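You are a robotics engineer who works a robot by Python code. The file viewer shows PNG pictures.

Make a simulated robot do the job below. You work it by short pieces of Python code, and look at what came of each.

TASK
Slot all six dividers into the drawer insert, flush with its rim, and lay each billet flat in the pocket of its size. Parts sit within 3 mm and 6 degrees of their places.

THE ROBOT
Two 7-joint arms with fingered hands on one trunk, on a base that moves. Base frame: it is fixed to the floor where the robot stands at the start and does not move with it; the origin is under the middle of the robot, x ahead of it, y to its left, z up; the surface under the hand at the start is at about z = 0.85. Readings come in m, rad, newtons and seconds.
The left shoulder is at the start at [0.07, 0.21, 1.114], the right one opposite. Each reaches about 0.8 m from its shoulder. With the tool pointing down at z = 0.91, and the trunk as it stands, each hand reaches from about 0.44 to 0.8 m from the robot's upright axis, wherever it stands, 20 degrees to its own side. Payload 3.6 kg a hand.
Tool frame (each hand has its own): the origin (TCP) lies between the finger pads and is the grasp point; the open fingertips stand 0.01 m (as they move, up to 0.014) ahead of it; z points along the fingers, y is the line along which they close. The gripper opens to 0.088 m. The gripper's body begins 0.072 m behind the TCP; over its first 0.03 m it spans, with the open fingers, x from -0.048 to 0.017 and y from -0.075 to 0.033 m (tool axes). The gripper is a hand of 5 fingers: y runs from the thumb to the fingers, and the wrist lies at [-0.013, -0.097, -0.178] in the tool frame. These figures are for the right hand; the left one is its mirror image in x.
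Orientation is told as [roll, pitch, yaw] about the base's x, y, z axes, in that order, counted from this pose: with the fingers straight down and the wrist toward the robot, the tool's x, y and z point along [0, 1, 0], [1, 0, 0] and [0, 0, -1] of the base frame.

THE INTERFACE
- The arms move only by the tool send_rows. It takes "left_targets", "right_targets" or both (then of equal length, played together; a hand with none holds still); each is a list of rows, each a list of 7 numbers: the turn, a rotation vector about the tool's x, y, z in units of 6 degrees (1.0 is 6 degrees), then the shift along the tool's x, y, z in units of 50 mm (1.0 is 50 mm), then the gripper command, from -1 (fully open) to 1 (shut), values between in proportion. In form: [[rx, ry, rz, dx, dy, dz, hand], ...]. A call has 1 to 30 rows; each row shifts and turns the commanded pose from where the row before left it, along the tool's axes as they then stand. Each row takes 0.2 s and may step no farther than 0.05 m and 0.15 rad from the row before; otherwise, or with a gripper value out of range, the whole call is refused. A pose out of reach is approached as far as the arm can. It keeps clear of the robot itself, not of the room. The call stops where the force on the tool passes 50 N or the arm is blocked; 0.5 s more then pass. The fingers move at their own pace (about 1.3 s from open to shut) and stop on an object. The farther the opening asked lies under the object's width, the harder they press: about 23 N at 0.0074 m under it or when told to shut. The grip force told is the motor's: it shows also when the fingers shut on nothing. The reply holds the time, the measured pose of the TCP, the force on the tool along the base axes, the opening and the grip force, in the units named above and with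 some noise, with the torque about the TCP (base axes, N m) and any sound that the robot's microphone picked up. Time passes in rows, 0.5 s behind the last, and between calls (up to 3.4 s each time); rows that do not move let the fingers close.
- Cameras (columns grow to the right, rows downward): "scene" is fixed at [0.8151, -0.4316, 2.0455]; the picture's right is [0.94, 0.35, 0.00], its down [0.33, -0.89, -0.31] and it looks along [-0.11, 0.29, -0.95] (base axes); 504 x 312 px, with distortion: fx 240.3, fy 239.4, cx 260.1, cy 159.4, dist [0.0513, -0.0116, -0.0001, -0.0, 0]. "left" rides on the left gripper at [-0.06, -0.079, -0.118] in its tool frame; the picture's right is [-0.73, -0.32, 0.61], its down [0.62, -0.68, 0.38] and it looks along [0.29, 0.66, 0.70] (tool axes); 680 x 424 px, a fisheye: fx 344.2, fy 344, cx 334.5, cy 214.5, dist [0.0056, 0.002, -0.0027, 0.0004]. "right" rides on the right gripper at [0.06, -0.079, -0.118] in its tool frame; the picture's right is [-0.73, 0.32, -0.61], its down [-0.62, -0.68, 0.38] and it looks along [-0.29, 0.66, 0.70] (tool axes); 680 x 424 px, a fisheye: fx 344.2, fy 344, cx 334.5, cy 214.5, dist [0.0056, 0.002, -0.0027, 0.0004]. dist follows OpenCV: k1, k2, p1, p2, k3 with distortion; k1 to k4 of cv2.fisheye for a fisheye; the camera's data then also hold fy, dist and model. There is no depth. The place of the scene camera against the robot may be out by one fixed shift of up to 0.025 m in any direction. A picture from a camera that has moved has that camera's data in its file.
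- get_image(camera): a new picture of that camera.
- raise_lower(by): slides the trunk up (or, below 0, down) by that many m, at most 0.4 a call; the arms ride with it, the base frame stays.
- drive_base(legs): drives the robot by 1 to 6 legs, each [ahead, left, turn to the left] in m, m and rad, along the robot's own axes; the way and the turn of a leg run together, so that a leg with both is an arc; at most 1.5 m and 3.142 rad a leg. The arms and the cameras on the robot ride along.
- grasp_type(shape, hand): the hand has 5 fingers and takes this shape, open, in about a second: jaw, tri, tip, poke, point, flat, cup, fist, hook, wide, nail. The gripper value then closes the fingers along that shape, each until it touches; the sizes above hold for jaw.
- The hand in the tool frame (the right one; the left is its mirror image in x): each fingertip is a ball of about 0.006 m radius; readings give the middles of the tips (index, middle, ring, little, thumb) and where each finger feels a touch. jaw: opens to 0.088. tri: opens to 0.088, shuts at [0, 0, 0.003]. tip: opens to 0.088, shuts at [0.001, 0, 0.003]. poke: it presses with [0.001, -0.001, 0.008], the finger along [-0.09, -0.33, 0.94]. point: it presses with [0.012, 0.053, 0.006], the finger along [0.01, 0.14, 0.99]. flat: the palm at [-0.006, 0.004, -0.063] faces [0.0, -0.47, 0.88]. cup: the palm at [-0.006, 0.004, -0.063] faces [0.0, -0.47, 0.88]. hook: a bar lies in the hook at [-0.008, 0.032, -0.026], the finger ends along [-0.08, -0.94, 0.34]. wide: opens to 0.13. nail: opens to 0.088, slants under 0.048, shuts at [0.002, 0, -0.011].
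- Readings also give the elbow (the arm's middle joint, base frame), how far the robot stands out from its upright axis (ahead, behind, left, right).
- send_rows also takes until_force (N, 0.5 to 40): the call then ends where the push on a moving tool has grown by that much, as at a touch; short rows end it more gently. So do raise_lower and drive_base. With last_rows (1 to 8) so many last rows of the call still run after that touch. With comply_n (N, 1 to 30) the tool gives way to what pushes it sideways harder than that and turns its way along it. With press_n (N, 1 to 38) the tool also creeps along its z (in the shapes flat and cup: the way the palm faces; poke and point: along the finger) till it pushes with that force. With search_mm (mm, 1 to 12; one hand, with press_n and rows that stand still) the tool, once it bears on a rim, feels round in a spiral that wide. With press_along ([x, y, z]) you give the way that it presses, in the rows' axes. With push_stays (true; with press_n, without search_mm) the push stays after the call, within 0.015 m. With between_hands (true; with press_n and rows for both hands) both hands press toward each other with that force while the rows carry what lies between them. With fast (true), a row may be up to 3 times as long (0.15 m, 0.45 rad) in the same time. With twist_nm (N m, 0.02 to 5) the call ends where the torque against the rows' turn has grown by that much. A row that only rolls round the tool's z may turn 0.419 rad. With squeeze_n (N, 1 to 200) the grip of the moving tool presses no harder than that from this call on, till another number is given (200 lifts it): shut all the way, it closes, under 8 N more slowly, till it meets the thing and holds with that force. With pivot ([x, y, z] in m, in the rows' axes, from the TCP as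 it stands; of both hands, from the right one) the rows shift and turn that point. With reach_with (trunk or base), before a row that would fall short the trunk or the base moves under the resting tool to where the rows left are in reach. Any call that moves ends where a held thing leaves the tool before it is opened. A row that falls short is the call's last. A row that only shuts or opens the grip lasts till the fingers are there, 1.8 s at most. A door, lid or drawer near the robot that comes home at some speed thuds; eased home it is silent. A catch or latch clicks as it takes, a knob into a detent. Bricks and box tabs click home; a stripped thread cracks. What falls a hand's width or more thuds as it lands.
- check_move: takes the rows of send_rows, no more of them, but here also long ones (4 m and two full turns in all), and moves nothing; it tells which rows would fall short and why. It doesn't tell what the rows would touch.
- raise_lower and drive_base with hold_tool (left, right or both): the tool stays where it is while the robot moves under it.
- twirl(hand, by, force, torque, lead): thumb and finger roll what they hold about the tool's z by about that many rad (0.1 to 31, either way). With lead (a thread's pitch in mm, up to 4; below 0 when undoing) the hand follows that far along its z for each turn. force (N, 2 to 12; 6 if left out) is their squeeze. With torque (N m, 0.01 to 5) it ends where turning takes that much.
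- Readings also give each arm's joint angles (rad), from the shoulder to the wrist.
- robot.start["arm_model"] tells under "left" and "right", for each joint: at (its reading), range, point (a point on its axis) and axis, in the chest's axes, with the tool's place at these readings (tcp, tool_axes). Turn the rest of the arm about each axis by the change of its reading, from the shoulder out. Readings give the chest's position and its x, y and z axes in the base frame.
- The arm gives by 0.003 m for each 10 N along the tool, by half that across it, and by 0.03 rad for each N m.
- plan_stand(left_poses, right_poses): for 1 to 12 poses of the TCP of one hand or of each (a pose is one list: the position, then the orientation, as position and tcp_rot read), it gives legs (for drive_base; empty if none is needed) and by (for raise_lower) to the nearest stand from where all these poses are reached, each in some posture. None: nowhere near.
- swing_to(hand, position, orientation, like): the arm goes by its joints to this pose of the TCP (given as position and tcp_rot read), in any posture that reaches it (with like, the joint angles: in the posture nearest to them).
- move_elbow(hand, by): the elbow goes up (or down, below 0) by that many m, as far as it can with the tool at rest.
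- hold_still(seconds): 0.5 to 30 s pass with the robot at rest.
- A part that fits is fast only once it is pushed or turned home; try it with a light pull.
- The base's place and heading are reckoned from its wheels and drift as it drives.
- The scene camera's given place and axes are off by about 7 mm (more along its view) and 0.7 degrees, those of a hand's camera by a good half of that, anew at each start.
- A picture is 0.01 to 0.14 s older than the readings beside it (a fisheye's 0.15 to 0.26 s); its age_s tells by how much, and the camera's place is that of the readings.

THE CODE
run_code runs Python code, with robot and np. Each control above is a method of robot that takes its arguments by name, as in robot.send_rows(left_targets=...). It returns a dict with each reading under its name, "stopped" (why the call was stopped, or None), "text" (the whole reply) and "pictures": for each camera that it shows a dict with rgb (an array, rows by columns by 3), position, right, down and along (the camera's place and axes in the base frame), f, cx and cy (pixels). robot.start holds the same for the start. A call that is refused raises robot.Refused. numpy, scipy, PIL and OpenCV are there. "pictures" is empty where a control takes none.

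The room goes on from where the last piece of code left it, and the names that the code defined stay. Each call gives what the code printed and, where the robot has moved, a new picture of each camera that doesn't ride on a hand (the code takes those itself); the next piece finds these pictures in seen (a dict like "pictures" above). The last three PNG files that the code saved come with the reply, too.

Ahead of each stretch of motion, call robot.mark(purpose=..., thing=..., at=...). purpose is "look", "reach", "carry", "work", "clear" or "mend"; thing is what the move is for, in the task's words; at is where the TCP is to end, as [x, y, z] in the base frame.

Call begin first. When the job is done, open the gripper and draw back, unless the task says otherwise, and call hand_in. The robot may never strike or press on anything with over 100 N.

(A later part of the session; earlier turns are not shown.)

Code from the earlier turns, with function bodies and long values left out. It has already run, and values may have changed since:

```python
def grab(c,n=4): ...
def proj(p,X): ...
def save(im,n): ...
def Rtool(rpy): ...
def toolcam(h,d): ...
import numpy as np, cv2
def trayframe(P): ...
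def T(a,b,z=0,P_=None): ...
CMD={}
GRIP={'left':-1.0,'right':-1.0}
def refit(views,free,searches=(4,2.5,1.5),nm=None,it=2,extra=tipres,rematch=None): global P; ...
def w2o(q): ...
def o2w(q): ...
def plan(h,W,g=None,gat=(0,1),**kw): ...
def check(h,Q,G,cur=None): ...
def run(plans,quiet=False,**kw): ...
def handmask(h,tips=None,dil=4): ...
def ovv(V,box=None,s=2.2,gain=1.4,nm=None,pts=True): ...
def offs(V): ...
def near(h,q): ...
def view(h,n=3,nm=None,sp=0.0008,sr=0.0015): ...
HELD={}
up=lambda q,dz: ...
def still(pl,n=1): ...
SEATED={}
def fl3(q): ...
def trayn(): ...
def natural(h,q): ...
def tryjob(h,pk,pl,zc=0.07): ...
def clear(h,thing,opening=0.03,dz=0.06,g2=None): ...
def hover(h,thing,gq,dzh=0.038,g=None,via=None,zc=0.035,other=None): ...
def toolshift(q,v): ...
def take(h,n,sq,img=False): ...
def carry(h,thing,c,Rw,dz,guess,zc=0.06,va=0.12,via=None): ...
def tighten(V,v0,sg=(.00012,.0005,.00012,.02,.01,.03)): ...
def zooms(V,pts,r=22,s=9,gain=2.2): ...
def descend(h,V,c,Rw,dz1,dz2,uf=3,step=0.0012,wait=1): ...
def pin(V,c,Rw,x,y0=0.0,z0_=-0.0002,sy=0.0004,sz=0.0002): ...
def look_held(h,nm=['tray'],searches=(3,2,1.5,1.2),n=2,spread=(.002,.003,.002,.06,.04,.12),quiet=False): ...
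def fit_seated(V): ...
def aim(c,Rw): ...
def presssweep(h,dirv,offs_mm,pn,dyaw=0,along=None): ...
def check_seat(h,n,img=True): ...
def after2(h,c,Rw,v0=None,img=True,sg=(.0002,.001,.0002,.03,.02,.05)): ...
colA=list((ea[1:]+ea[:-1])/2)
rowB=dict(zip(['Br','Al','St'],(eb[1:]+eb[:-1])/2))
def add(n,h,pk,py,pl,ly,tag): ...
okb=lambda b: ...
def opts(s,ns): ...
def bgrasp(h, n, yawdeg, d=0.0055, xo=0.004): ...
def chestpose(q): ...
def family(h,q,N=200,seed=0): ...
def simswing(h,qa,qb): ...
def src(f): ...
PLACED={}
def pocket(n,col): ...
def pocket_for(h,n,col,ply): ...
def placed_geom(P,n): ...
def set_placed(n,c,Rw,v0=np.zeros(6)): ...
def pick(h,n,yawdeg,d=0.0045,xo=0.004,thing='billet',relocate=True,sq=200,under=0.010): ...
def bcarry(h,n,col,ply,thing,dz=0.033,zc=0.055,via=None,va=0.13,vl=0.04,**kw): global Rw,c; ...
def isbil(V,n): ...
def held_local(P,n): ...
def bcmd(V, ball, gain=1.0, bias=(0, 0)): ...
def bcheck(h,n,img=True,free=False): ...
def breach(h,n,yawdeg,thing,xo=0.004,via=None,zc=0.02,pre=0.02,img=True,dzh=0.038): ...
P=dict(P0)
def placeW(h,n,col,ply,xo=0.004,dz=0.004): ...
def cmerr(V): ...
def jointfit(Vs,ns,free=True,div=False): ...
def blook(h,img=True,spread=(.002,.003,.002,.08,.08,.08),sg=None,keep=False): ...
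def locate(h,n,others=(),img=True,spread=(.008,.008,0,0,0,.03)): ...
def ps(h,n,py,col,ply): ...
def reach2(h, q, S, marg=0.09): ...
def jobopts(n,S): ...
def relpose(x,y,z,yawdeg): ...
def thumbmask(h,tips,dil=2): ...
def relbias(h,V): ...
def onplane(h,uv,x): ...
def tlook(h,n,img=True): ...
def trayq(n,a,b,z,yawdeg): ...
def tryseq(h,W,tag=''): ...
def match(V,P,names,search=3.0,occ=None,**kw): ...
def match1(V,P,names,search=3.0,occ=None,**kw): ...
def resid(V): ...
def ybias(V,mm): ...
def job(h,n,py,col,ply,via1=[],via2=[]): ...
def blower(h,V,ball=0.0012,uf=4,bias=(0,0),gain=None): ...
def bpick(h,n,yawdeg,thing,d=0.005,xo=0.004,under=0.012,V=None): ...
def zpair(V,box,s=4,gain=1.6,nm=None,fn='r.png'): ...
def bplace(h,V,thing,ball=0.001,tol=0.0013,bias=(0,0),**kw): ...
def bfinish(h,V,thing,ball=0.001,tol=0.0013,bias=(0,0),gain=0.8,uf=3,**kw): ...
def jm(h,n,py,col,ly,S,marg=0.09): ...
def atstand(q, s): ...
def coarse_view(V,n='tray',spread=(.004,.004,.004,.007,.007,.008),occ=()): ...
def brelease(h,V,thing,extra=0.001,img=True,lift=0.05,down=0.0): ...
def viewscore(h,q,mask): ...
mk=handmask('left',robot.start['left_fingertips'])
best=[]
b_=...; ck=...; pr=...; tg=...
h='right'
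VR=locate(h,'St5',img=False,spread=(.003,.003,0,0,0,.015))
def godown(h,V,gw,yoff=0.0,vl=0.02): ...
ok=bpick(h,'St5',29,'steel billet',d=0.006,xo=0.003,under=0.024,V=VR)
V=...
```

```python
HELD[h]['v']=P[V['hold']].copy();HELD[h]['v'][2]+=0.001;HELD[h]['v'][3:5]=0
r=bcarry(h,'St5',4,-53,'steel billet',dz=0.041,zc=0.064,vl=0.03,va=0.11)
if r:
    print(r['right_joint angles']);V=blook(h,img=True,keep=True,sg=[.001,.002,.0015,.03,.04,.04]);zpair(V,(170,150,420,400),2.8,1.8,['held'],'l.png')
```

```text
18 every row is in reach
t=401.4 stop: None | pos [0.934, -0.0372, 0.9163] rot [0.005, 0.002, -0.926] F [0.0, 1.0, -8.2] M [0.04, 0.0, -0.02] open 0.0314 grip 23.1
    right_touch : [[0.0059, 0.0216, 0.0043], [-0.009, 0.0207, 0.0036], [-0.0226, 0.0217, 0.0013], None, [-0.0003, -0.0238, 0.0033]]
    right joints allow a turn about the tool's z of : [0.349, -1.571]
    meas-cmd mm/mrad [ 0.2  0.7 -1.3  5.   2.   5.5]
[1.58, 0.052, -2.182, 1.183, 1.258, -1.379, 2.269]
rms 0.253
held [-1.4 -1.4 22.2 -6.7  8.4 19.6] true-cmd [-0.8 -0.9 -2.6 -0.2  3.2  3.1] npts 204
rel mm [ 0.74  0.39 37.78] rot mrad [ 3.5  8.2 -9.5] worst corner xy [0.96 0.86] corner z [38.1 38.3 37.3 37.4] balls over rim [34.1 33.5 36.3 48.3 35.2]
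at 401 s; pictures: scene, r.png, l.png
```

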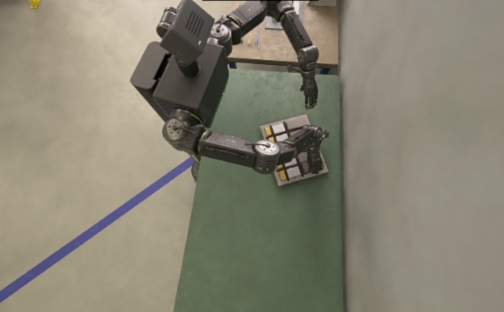

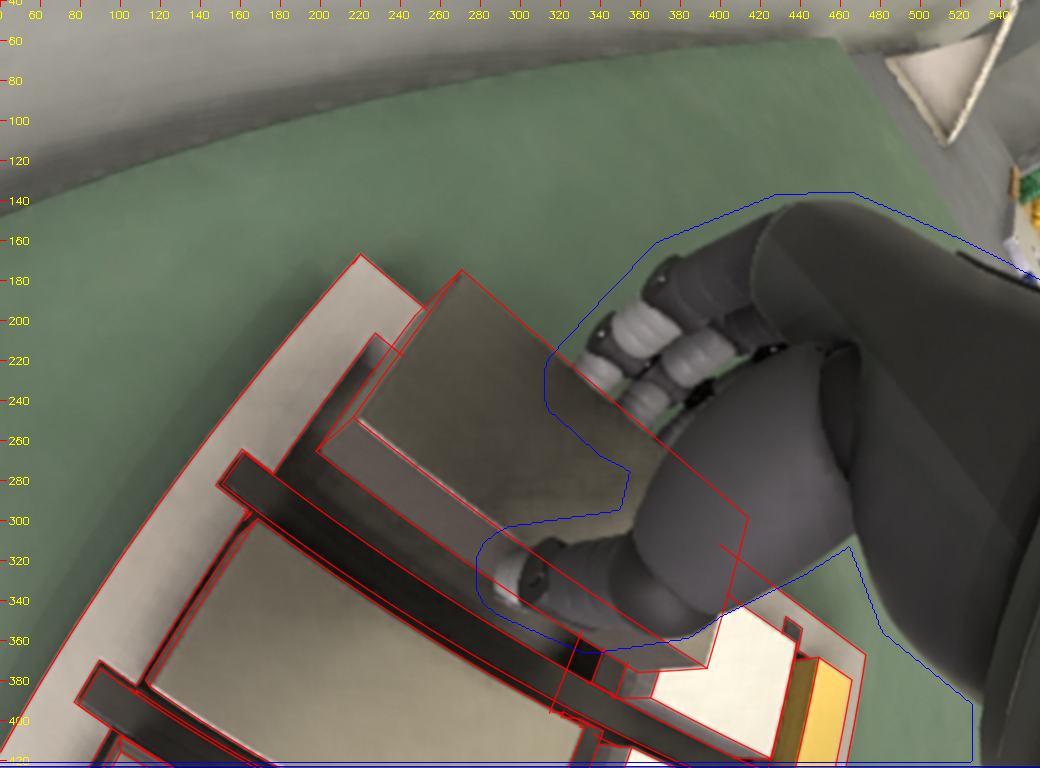

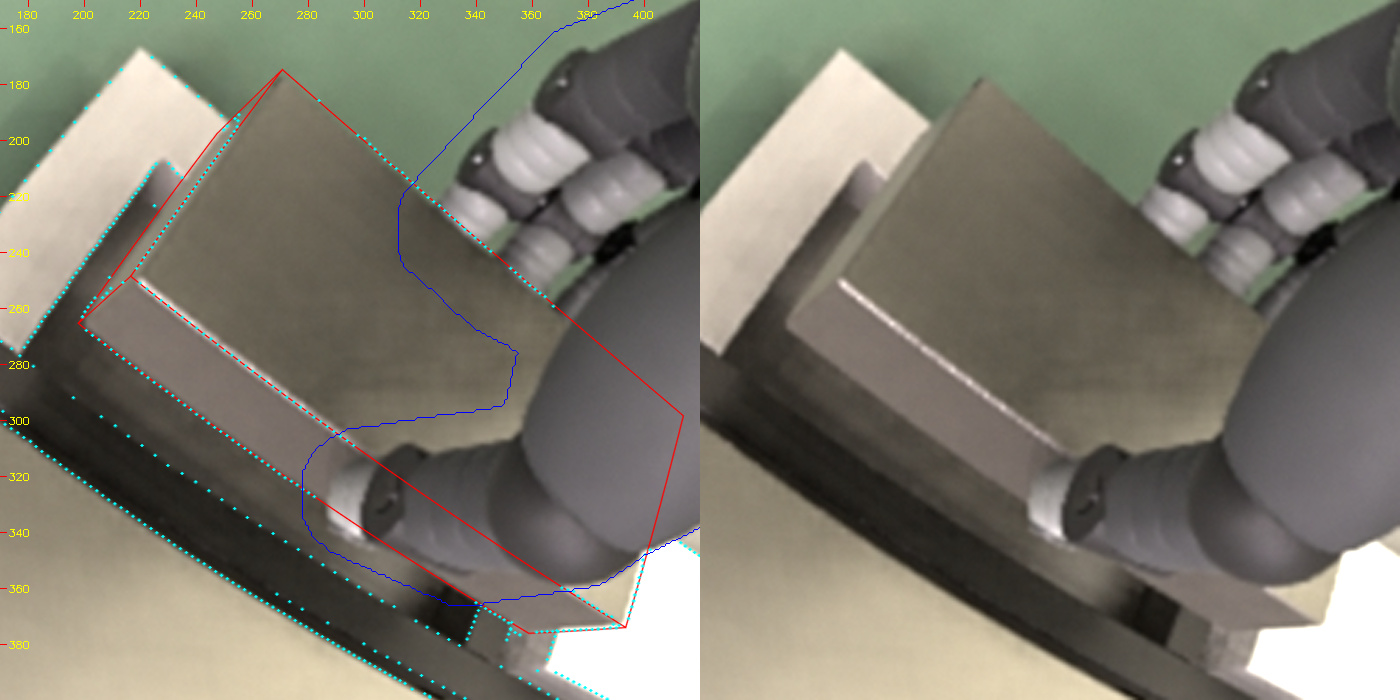

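```python
HELD[h]['v'][0]=-0.0018;P[V['hold']][0]=-0.0018
bias=ybias(V,0.5);tg=bcmd(V,0.001,0.8,bias=bias);Q=np.linspace(CMD[h],tg,6)[1:];ck=check(h,Q,np.full(5,GRIP[h]));print(ck)
if ck.startswith('every'):
    r=blower(h,V,0.0008,bias=bias,gain=0.8);V=blook(h,keep=True,sg=[.0003,.0008,.0005,.01,.01,.02]);e=cmerr(V)-bias;print(e*1000)
    if not r['stopped'] and np.linalg.norm(e)<0.0012 and V['rel'][0][2]<0.0072 and abs(V['rel'][1][2])<0.025:
        V=brelease(h,V,'steel billet',extra=0.002);jointfit([V],['St5','St2'],free=False)
```

```text
every row is in reach
t=403.3 stop: None | pos [0.9344, -0.0366, 0.8836] rot [0.005, 0.002, -0.926] F [0.2, -0.2, -9.1] M [0.01, -0.01, -0.01] open 0.0314 grip 22.9
    right_touch : [[0.0053, 0.0215, 0.0038], [-0.0088, 0.0208, 0.0035], [-0.0227, 0.0212, 0.0017], None, [0.0003, -0.0243, 0.0033]]
    right joints allow a turn about the tool's z of : [0.524, -1.571]
    meas-cmd mm/mrad [-0.2  0.8 -1.3  5.   2.  -2.1]
rms 0.292
held [ -1.4  -1.1  22.4 -12.3   5.3  27.6] true-cmd [-0.7 -0.9 -1.8  0.3  2.4 -4. ] npts 134
rel mm [-0.31  0.83  5.62] rot mrad [  9.9   5.7 -17.1] worst corner xy [0.7  1.69] corner z [5.7 6.1 5.1 5.6] balls over rim [ 2.2  1.6  4.4 16.4  3.2]
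[-0.2561  0.2528]
t=406.1 stop: None | pos [0.9349, -0.0368, 0.9335] rot [0.005, 0.002, -0.926] F [0.0, 0.5, 0.0] M [0.03, -0.01, -0.01] open 0.0488 grip 0.1
    right joints allow a turn about the tool's z of : [0.349, -1.571]
    meas-cmd mm/mrad [ 0.3  0.6 -1.4  5.   2.  -2.1]
rms 0.258
rms 0.254
sSt5 [  0.4   0.6   0.   -0.8  -0.5 -19.5] npts 144 tips [[0.0048, 0.0289, 0.0041], [-0.0088, 0.0303, 0.0032], [-0.0227, 0.03, -0.0005], [-0.0362, 0.0318, -0.0105], [-0.0004, -0.0301, 0.0031]]
a,b [ 0.6 -0.4  0. ]
rms 0.181
sSt5 [  0.4   0.3   0.   -0.8  -0.4 -18.8] [143]
sSt2 [  1.3   0.9  -0.1   0.2  -0.7 -13.5] [132]
at 406 s; pictures: scene, r.png, l.png
```

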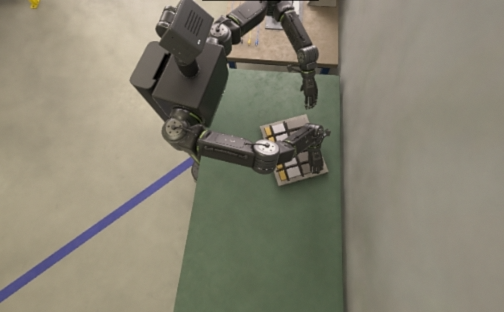

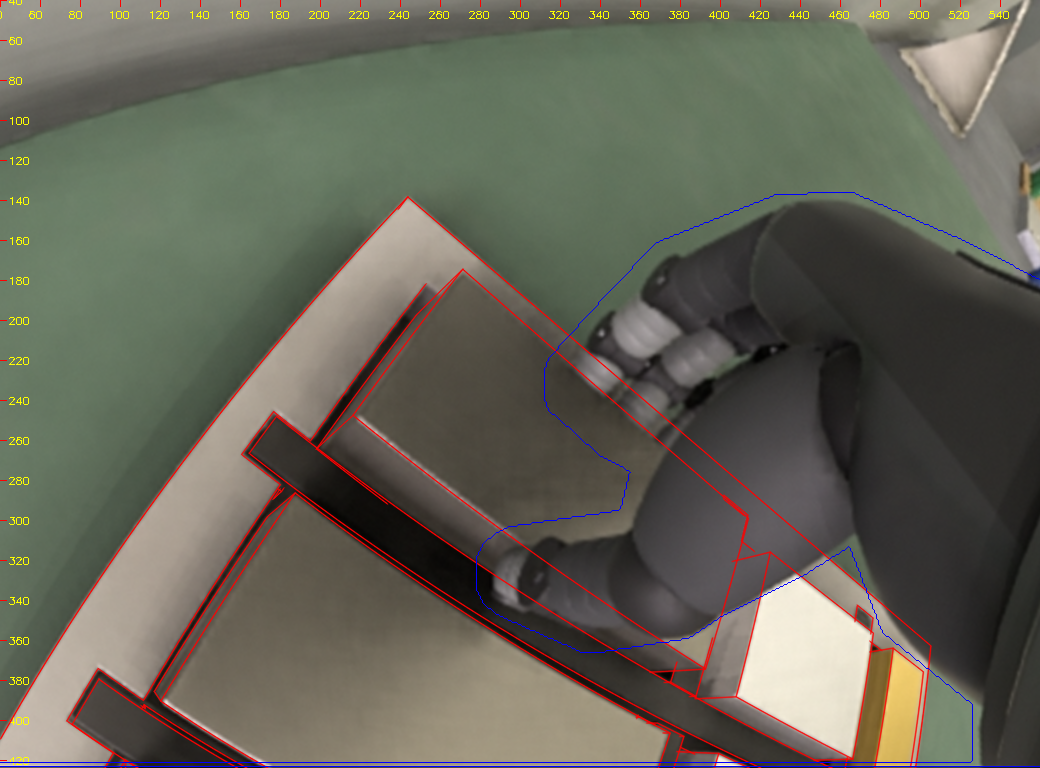

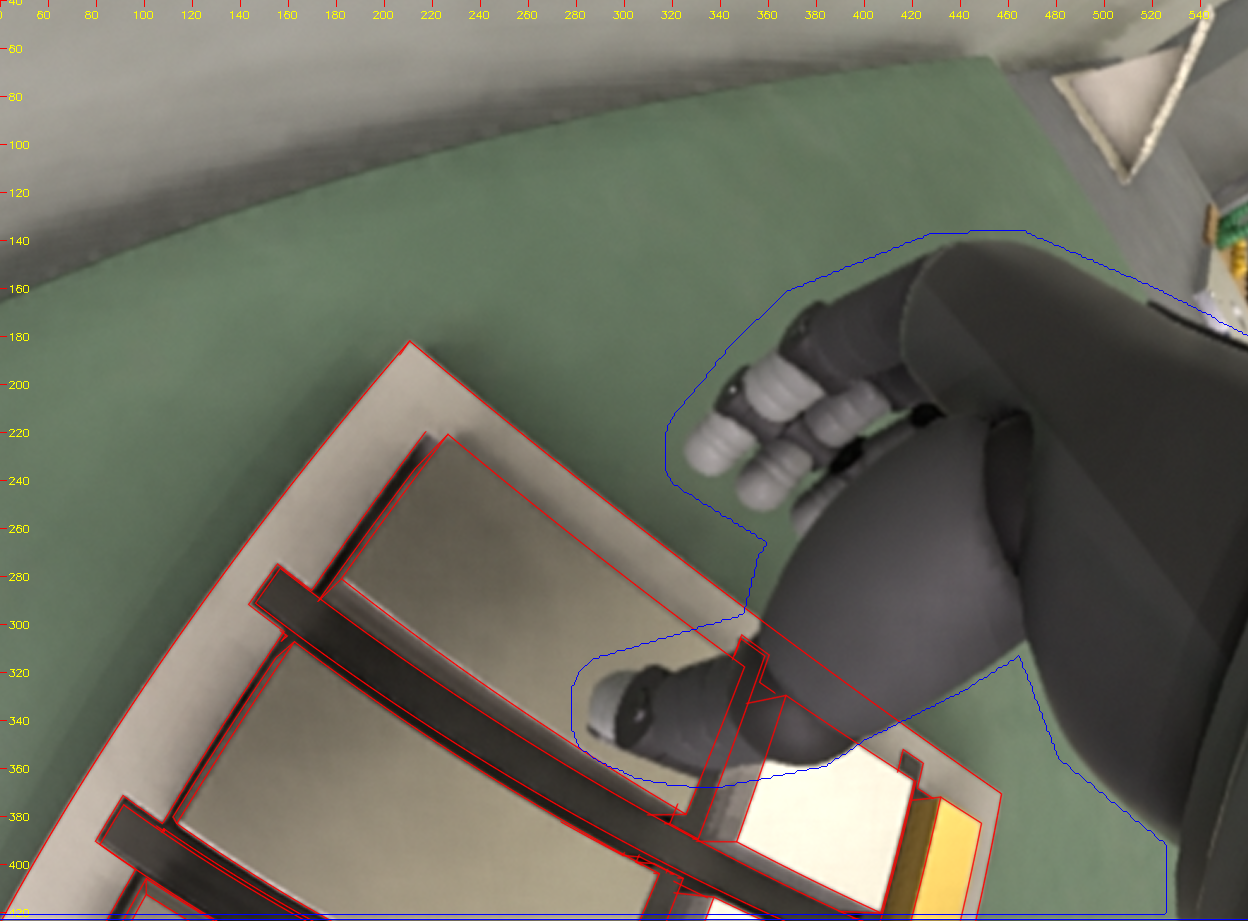

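```python
mk=handmask('right',robot.start['right_fingertips']);best=[]
for x in np.arange(0.66,0.92,0.04):
    for y in np.arange(-0.32,-0.17,0.04):
        for z in (0.98,1.02,1.06):
            for yw in (0,15,30,45):
                q=np.array([x,y,z,0,0,np.radians(yw)]);s,d=viewscore('right',q,mk);best.append((round(s,2),round(-d,3),round(x,2),round(y,2),z,yw))
best.sort(reverse=True);print([tuple(map(float,b)) for b in best[:10]])
for b_ in best[:12]:
    tg=natural('right',w2o(np.array([b_[2],b_[3],b_[4],0,0,np.radians(b_[5])])));pr=still(plan('right',[tg],-1,(0.1,0.7)));ck=check('right',*pr)
    if ck.startswith('every'): break
print(b_,ck)
if ck.startswith('every') and b_[0]>0.7:
    robot.mark(purpose='clear',thing='drawer insert',at=fl3(tg));r=run({'right':still(pr,1)})
    Vr=view('right',5,trayn(),0.003,0.006);coarse_view(Vr);refit([Vr],[Vr['id']],(3,2,1.5),extra=None)
    Vl=view('left',5,trayn(),0.003,0.006);coarse_view(Vl);refit([Vl],[Vl['id']],(3,2,1.5),extra=None)
    save(ovv(Vr,(0,0,480,424),2.6,1.2,pts=False),'r.png')
    save(np.clip(cv2.resize(Vl['p']['rgb'][0:360,280:670],None,fx=3,fy=3,interpolation=cv2.INTER_CUBIC)*1.25,0,255).astype(np.uint8),'l.png')
```

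```text
[(0.98, -0.449, 0.74, -0.2, 1.06, 45.0), (0.95, -0.436, 0.78, -0.2, 1.06, 45.0), (0.95, -0.452, 0.7, -0.2, 1.06, 30.0), (0.95, -0.471, 0.66, -0.2, 1.06, 30.0), (0.95, -0.488, 0.7, -0.24, 1.06, 45.0), (0.93, -0.465, 0.7, -0.2, 1.06, 45.0), (0.93, -0.472, 0.74, -0.24, 1.06, 45.0), (0.93, -0.506, 0.66, -0.24, 1.06, 45.0), (0.9, -0.435, 0.74, -0.2, 1.06, 30.0), (0.9, -0.46, 0.78, -0.24, 1.06, 45.0)]
(np.float64(0.98), np.float64(-0.449), np.float64(0.74), np.float64(-0.2), 1.06, 45) every row is in reach
t=409.8 stop: None | pos [0.7387, -0.2119, 1.0589] rot [0.005, -0.002, 0.775] F [-0.4, 0.2, 0.2] M [-0.02, -0.04, 0.0] open 0.0879 grip 0.0
    left_mean force : [0.01, 0.13, 0.32]
    right_mean force : [-0.18, -0.18, 0.13]
    right joints allow a turn about the tool's z of : [0.349, -2.094]
    meas-cmd mm/mrad [ 0.  -0.5 -1.1  5.  -2.   4.1]
rms 0.322
rms 0.272
at 410 s; pictures: scene, r.png, l.png
```

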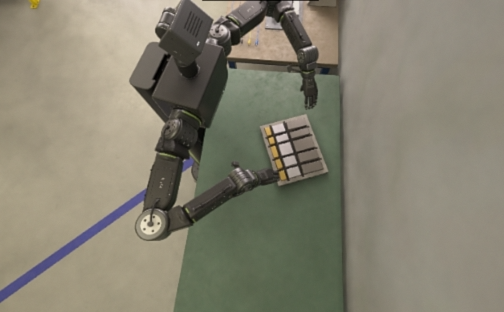

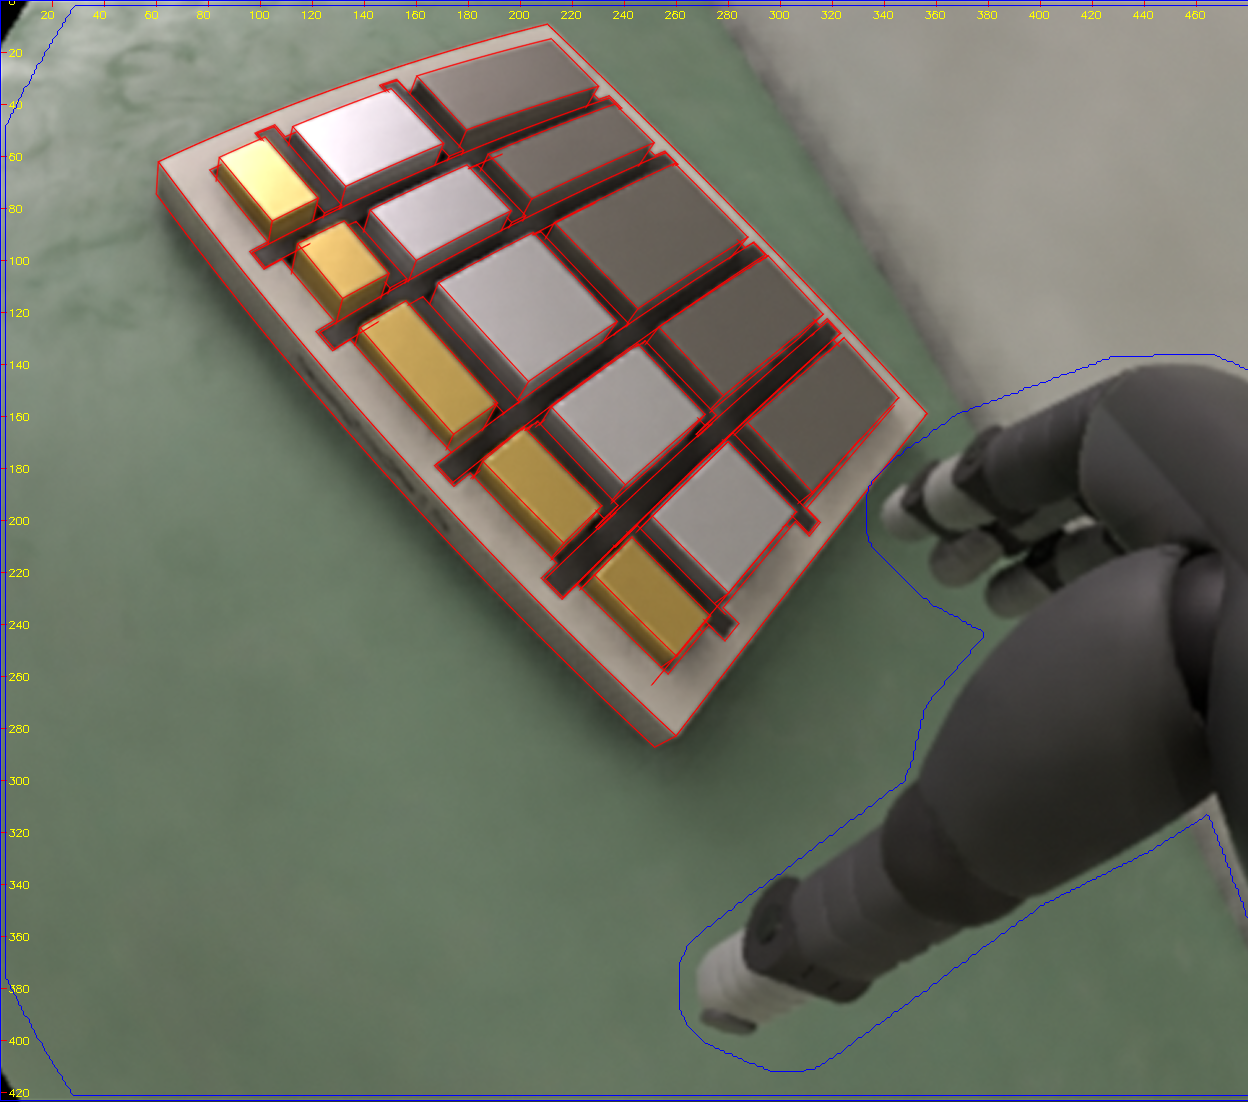

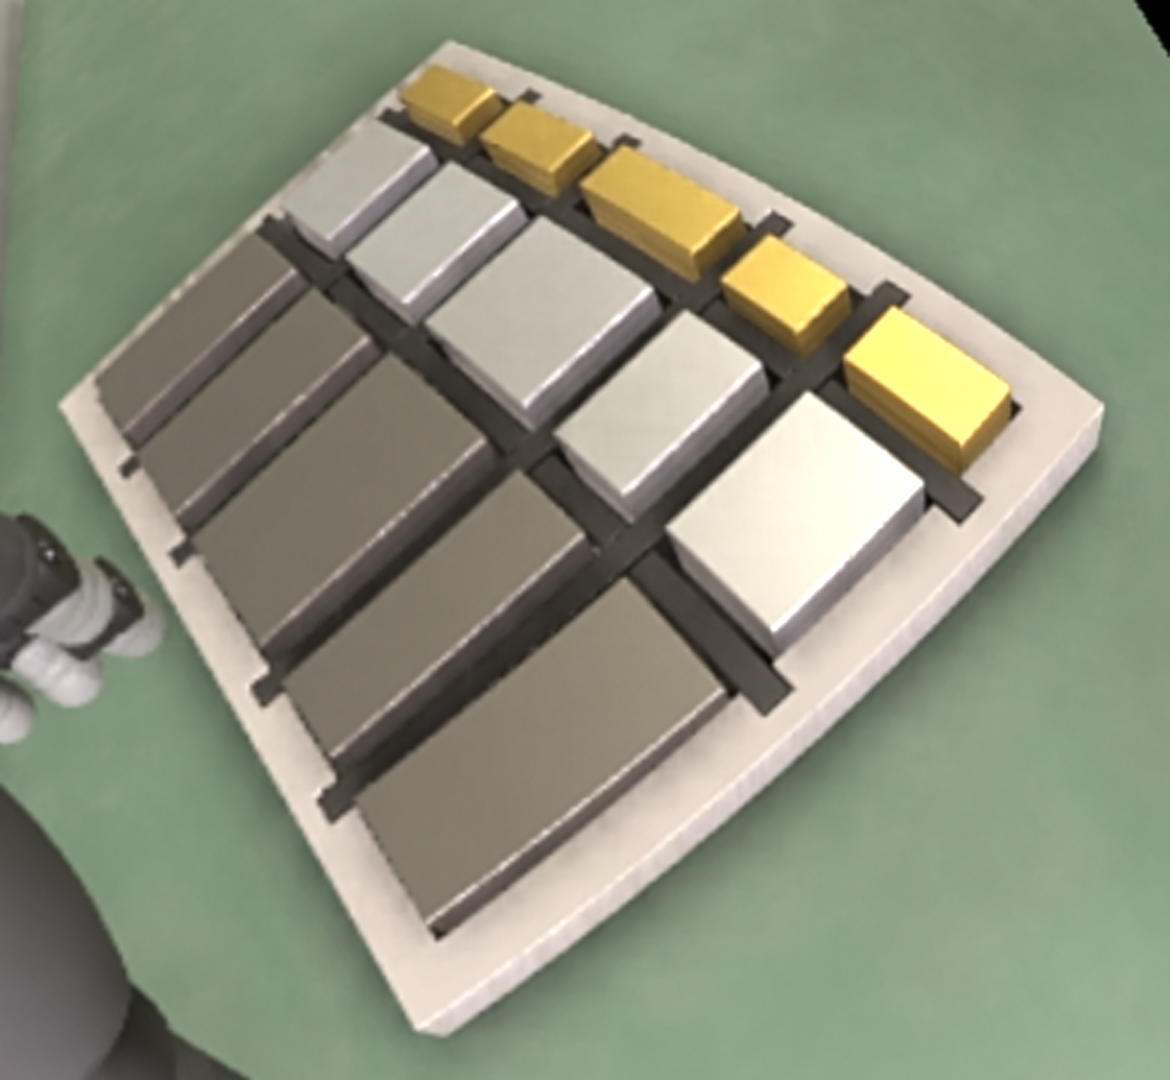

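```python
ns=list(PLACED);Rt=trayframe(P)[1]
import io,contextlib
with contextlib.redirect_stdout(io.StringIO()): jointfit([Vl,Vr],ns,free=True,div=True)
print('rms',P['_rms'])
for n in sorted(ns):
    v=P['s'+n];ab=Rt.T@PLACED[n][1]@v[:3];print(n,'a,b,z mm',(ab*1000).round(1),'dist',(np.linalg.norm(ab)*1000).round(1),'tilt/yaw deg',np.degrees(v[3:]).round(1),[len(x['m'].get('s'+n,[])) for x in(Vl,Vr)])
for n in SEATED:
    v=P['s'+n];print(n,(v[:3]*1000).round(1),np.degrees(v[3:]).round(2))
print('pocket centres from slots');La,Lb,w,hr,fl=P['traydim'];sa=P['slota'];sb=P['slotb']
ea=np.r_[w-0.005,sa,La-w+0.005];eb=np.r_[w-0.005,sb,Lb-w+0.005];print(((ea[1:]+ea[:-1])/2-colA)*1000,((eb[1:]+eb[:-1])/2-[rowB[k] for k in('Br','Al','St')])*1000)
p=grab('scene',8);save(np.clip(cv2.resize(p['rgb'][40:312,150:370],None,fx=3.6,fy=3.6,interpolation=cv2.INTER_CUBIC)*1.3,0,255).astype(np.uint8),'s.png')
```

```text
rms 0.1528691434743907
Al1 a,b,z mm [ 0.1 -1.5  0.7] dist 1.7 tilt/yaw deg [ 0.1 -0.1  0.3] [118, 72]
Al2 a,b,z mm [-0.8 -0.3  0.7] dist 1.1 tilt/yaw deg [ 0.  -0.3 -0.5] [45, 55]
Al3 a,b,z mm [0.3 0.3 0.8] dist 0.9 tilt/yaw deg [ 0.4  0.1 -0.3] [71, 74]
Al4 a,b,z mm [-0.7 -1.1  0.6] dist 1.4 tilt/yaw deg [ 0.4 -0.3  0.8] [51, 52]
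Al5 a,b,z mm [1.  0.4 1. ] dist 1.5 tilt/yaw deg [-0.1 -0.   0.3] [82, 56]
Br1 a,b,z mm [-0.2 -0.7  0.4] dist 0.8 tilt/yaw deg [-0.3  0.1  0.7] [79, 48]
Br2 a,b,z mm [0.3 1.6 0.5] dist 1.7 tilt/yaw deg [-0.3 -0.1 -0.8] [51, 43]
Br3 a,b,z mm [-1.3 -0.5  0.7] dist 1.6 tilt/yaw deg [ 0.1 -0.5  1.2] [39, 54]
Br4 a,b,z mm [-0.1 -0.2  0.7] dist 0.7 tilt/yaw deg [ 0.7 -0.4  0.1] [35, 51]
Br5 a,b,z mm [-0.6 -1.8  0.5] dist 2.0 tilt/yaw deg [ 0.   0.4 -0.8] [61, 69]
St1 a,b,z mm [-1.4  0.8  0.6] dist 1.8 tilt/yaw deg [ 0.1 -0.1 -1.3] [130, 78]
St2 a,b,z mm [-1.4  1.   0.7] dist 1.8 tilt/yaw deg [ 0.5  0.1 -0.6] [57, 70]
St3 a,b,z mm [ 0.4 -0.2  0.7] dist 0.9 tilt/yaw deg [0.5 0.1 0.6] [61, 84]
St4 a,b,z mm [-0.5 -0.3  1. ] dist 1.1 tilt/yaw deg [0.1 0.  0.5] [112, 72]
St5 a,b,z mm [ 0.1 -0.7  0.4] dist 0.8 tilt/yaw deg [-0.1  0.  -0.7] [76, 42]
L1 [ 0.  -0.3 -0.1] [-0.19  0.09  0.14]
L2 [-0.  -0.1  0.5] [ 1.42 -0.12 -0.29]
SC [ 0.3 -0.7 -0.1] [ 0.26 -0.05  0.01]
SB [-0.3 -0.7 -0. ] [-0.32  0.05  0.03]
SD [ 0.  -1.3 -0.6] [ 0.2   0.09 -0.06]
SA [-0.1  0.4 -0.2] [0.06 0.03 0.02]
pocket centres from slots
[0.0534 0.1709 0.2694 0.3697 0.4728] [0.0653 0.1767 0.3098]
at 410 s; pictures: s.png
```

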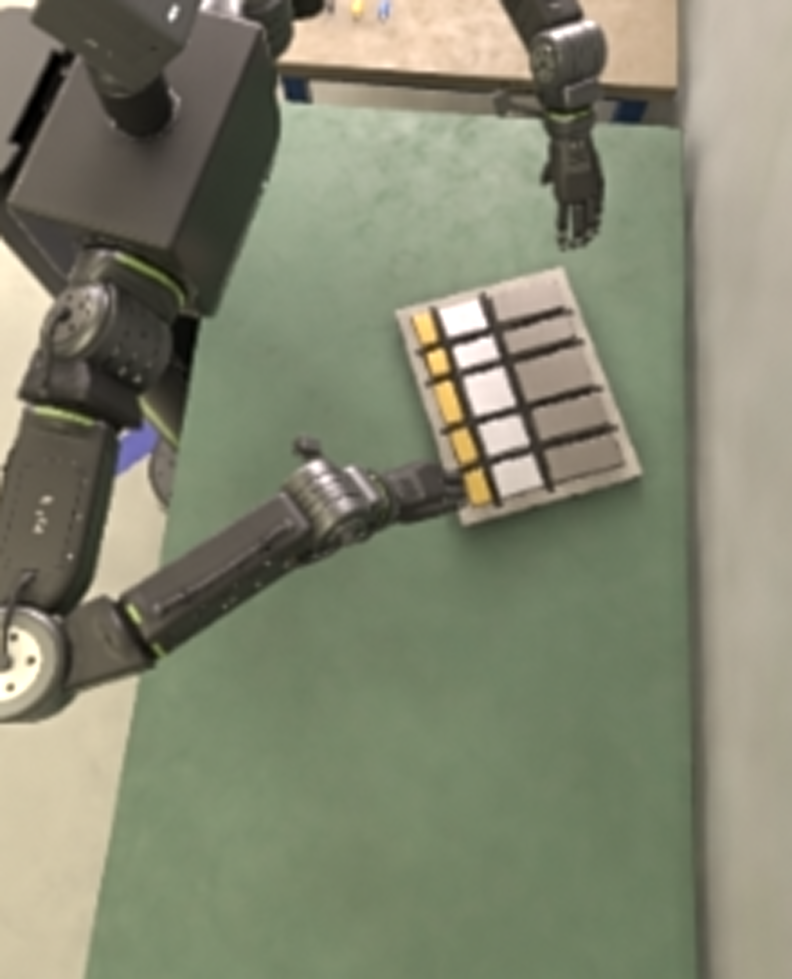

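Request:
hand_in()

```text
Handed in.
```

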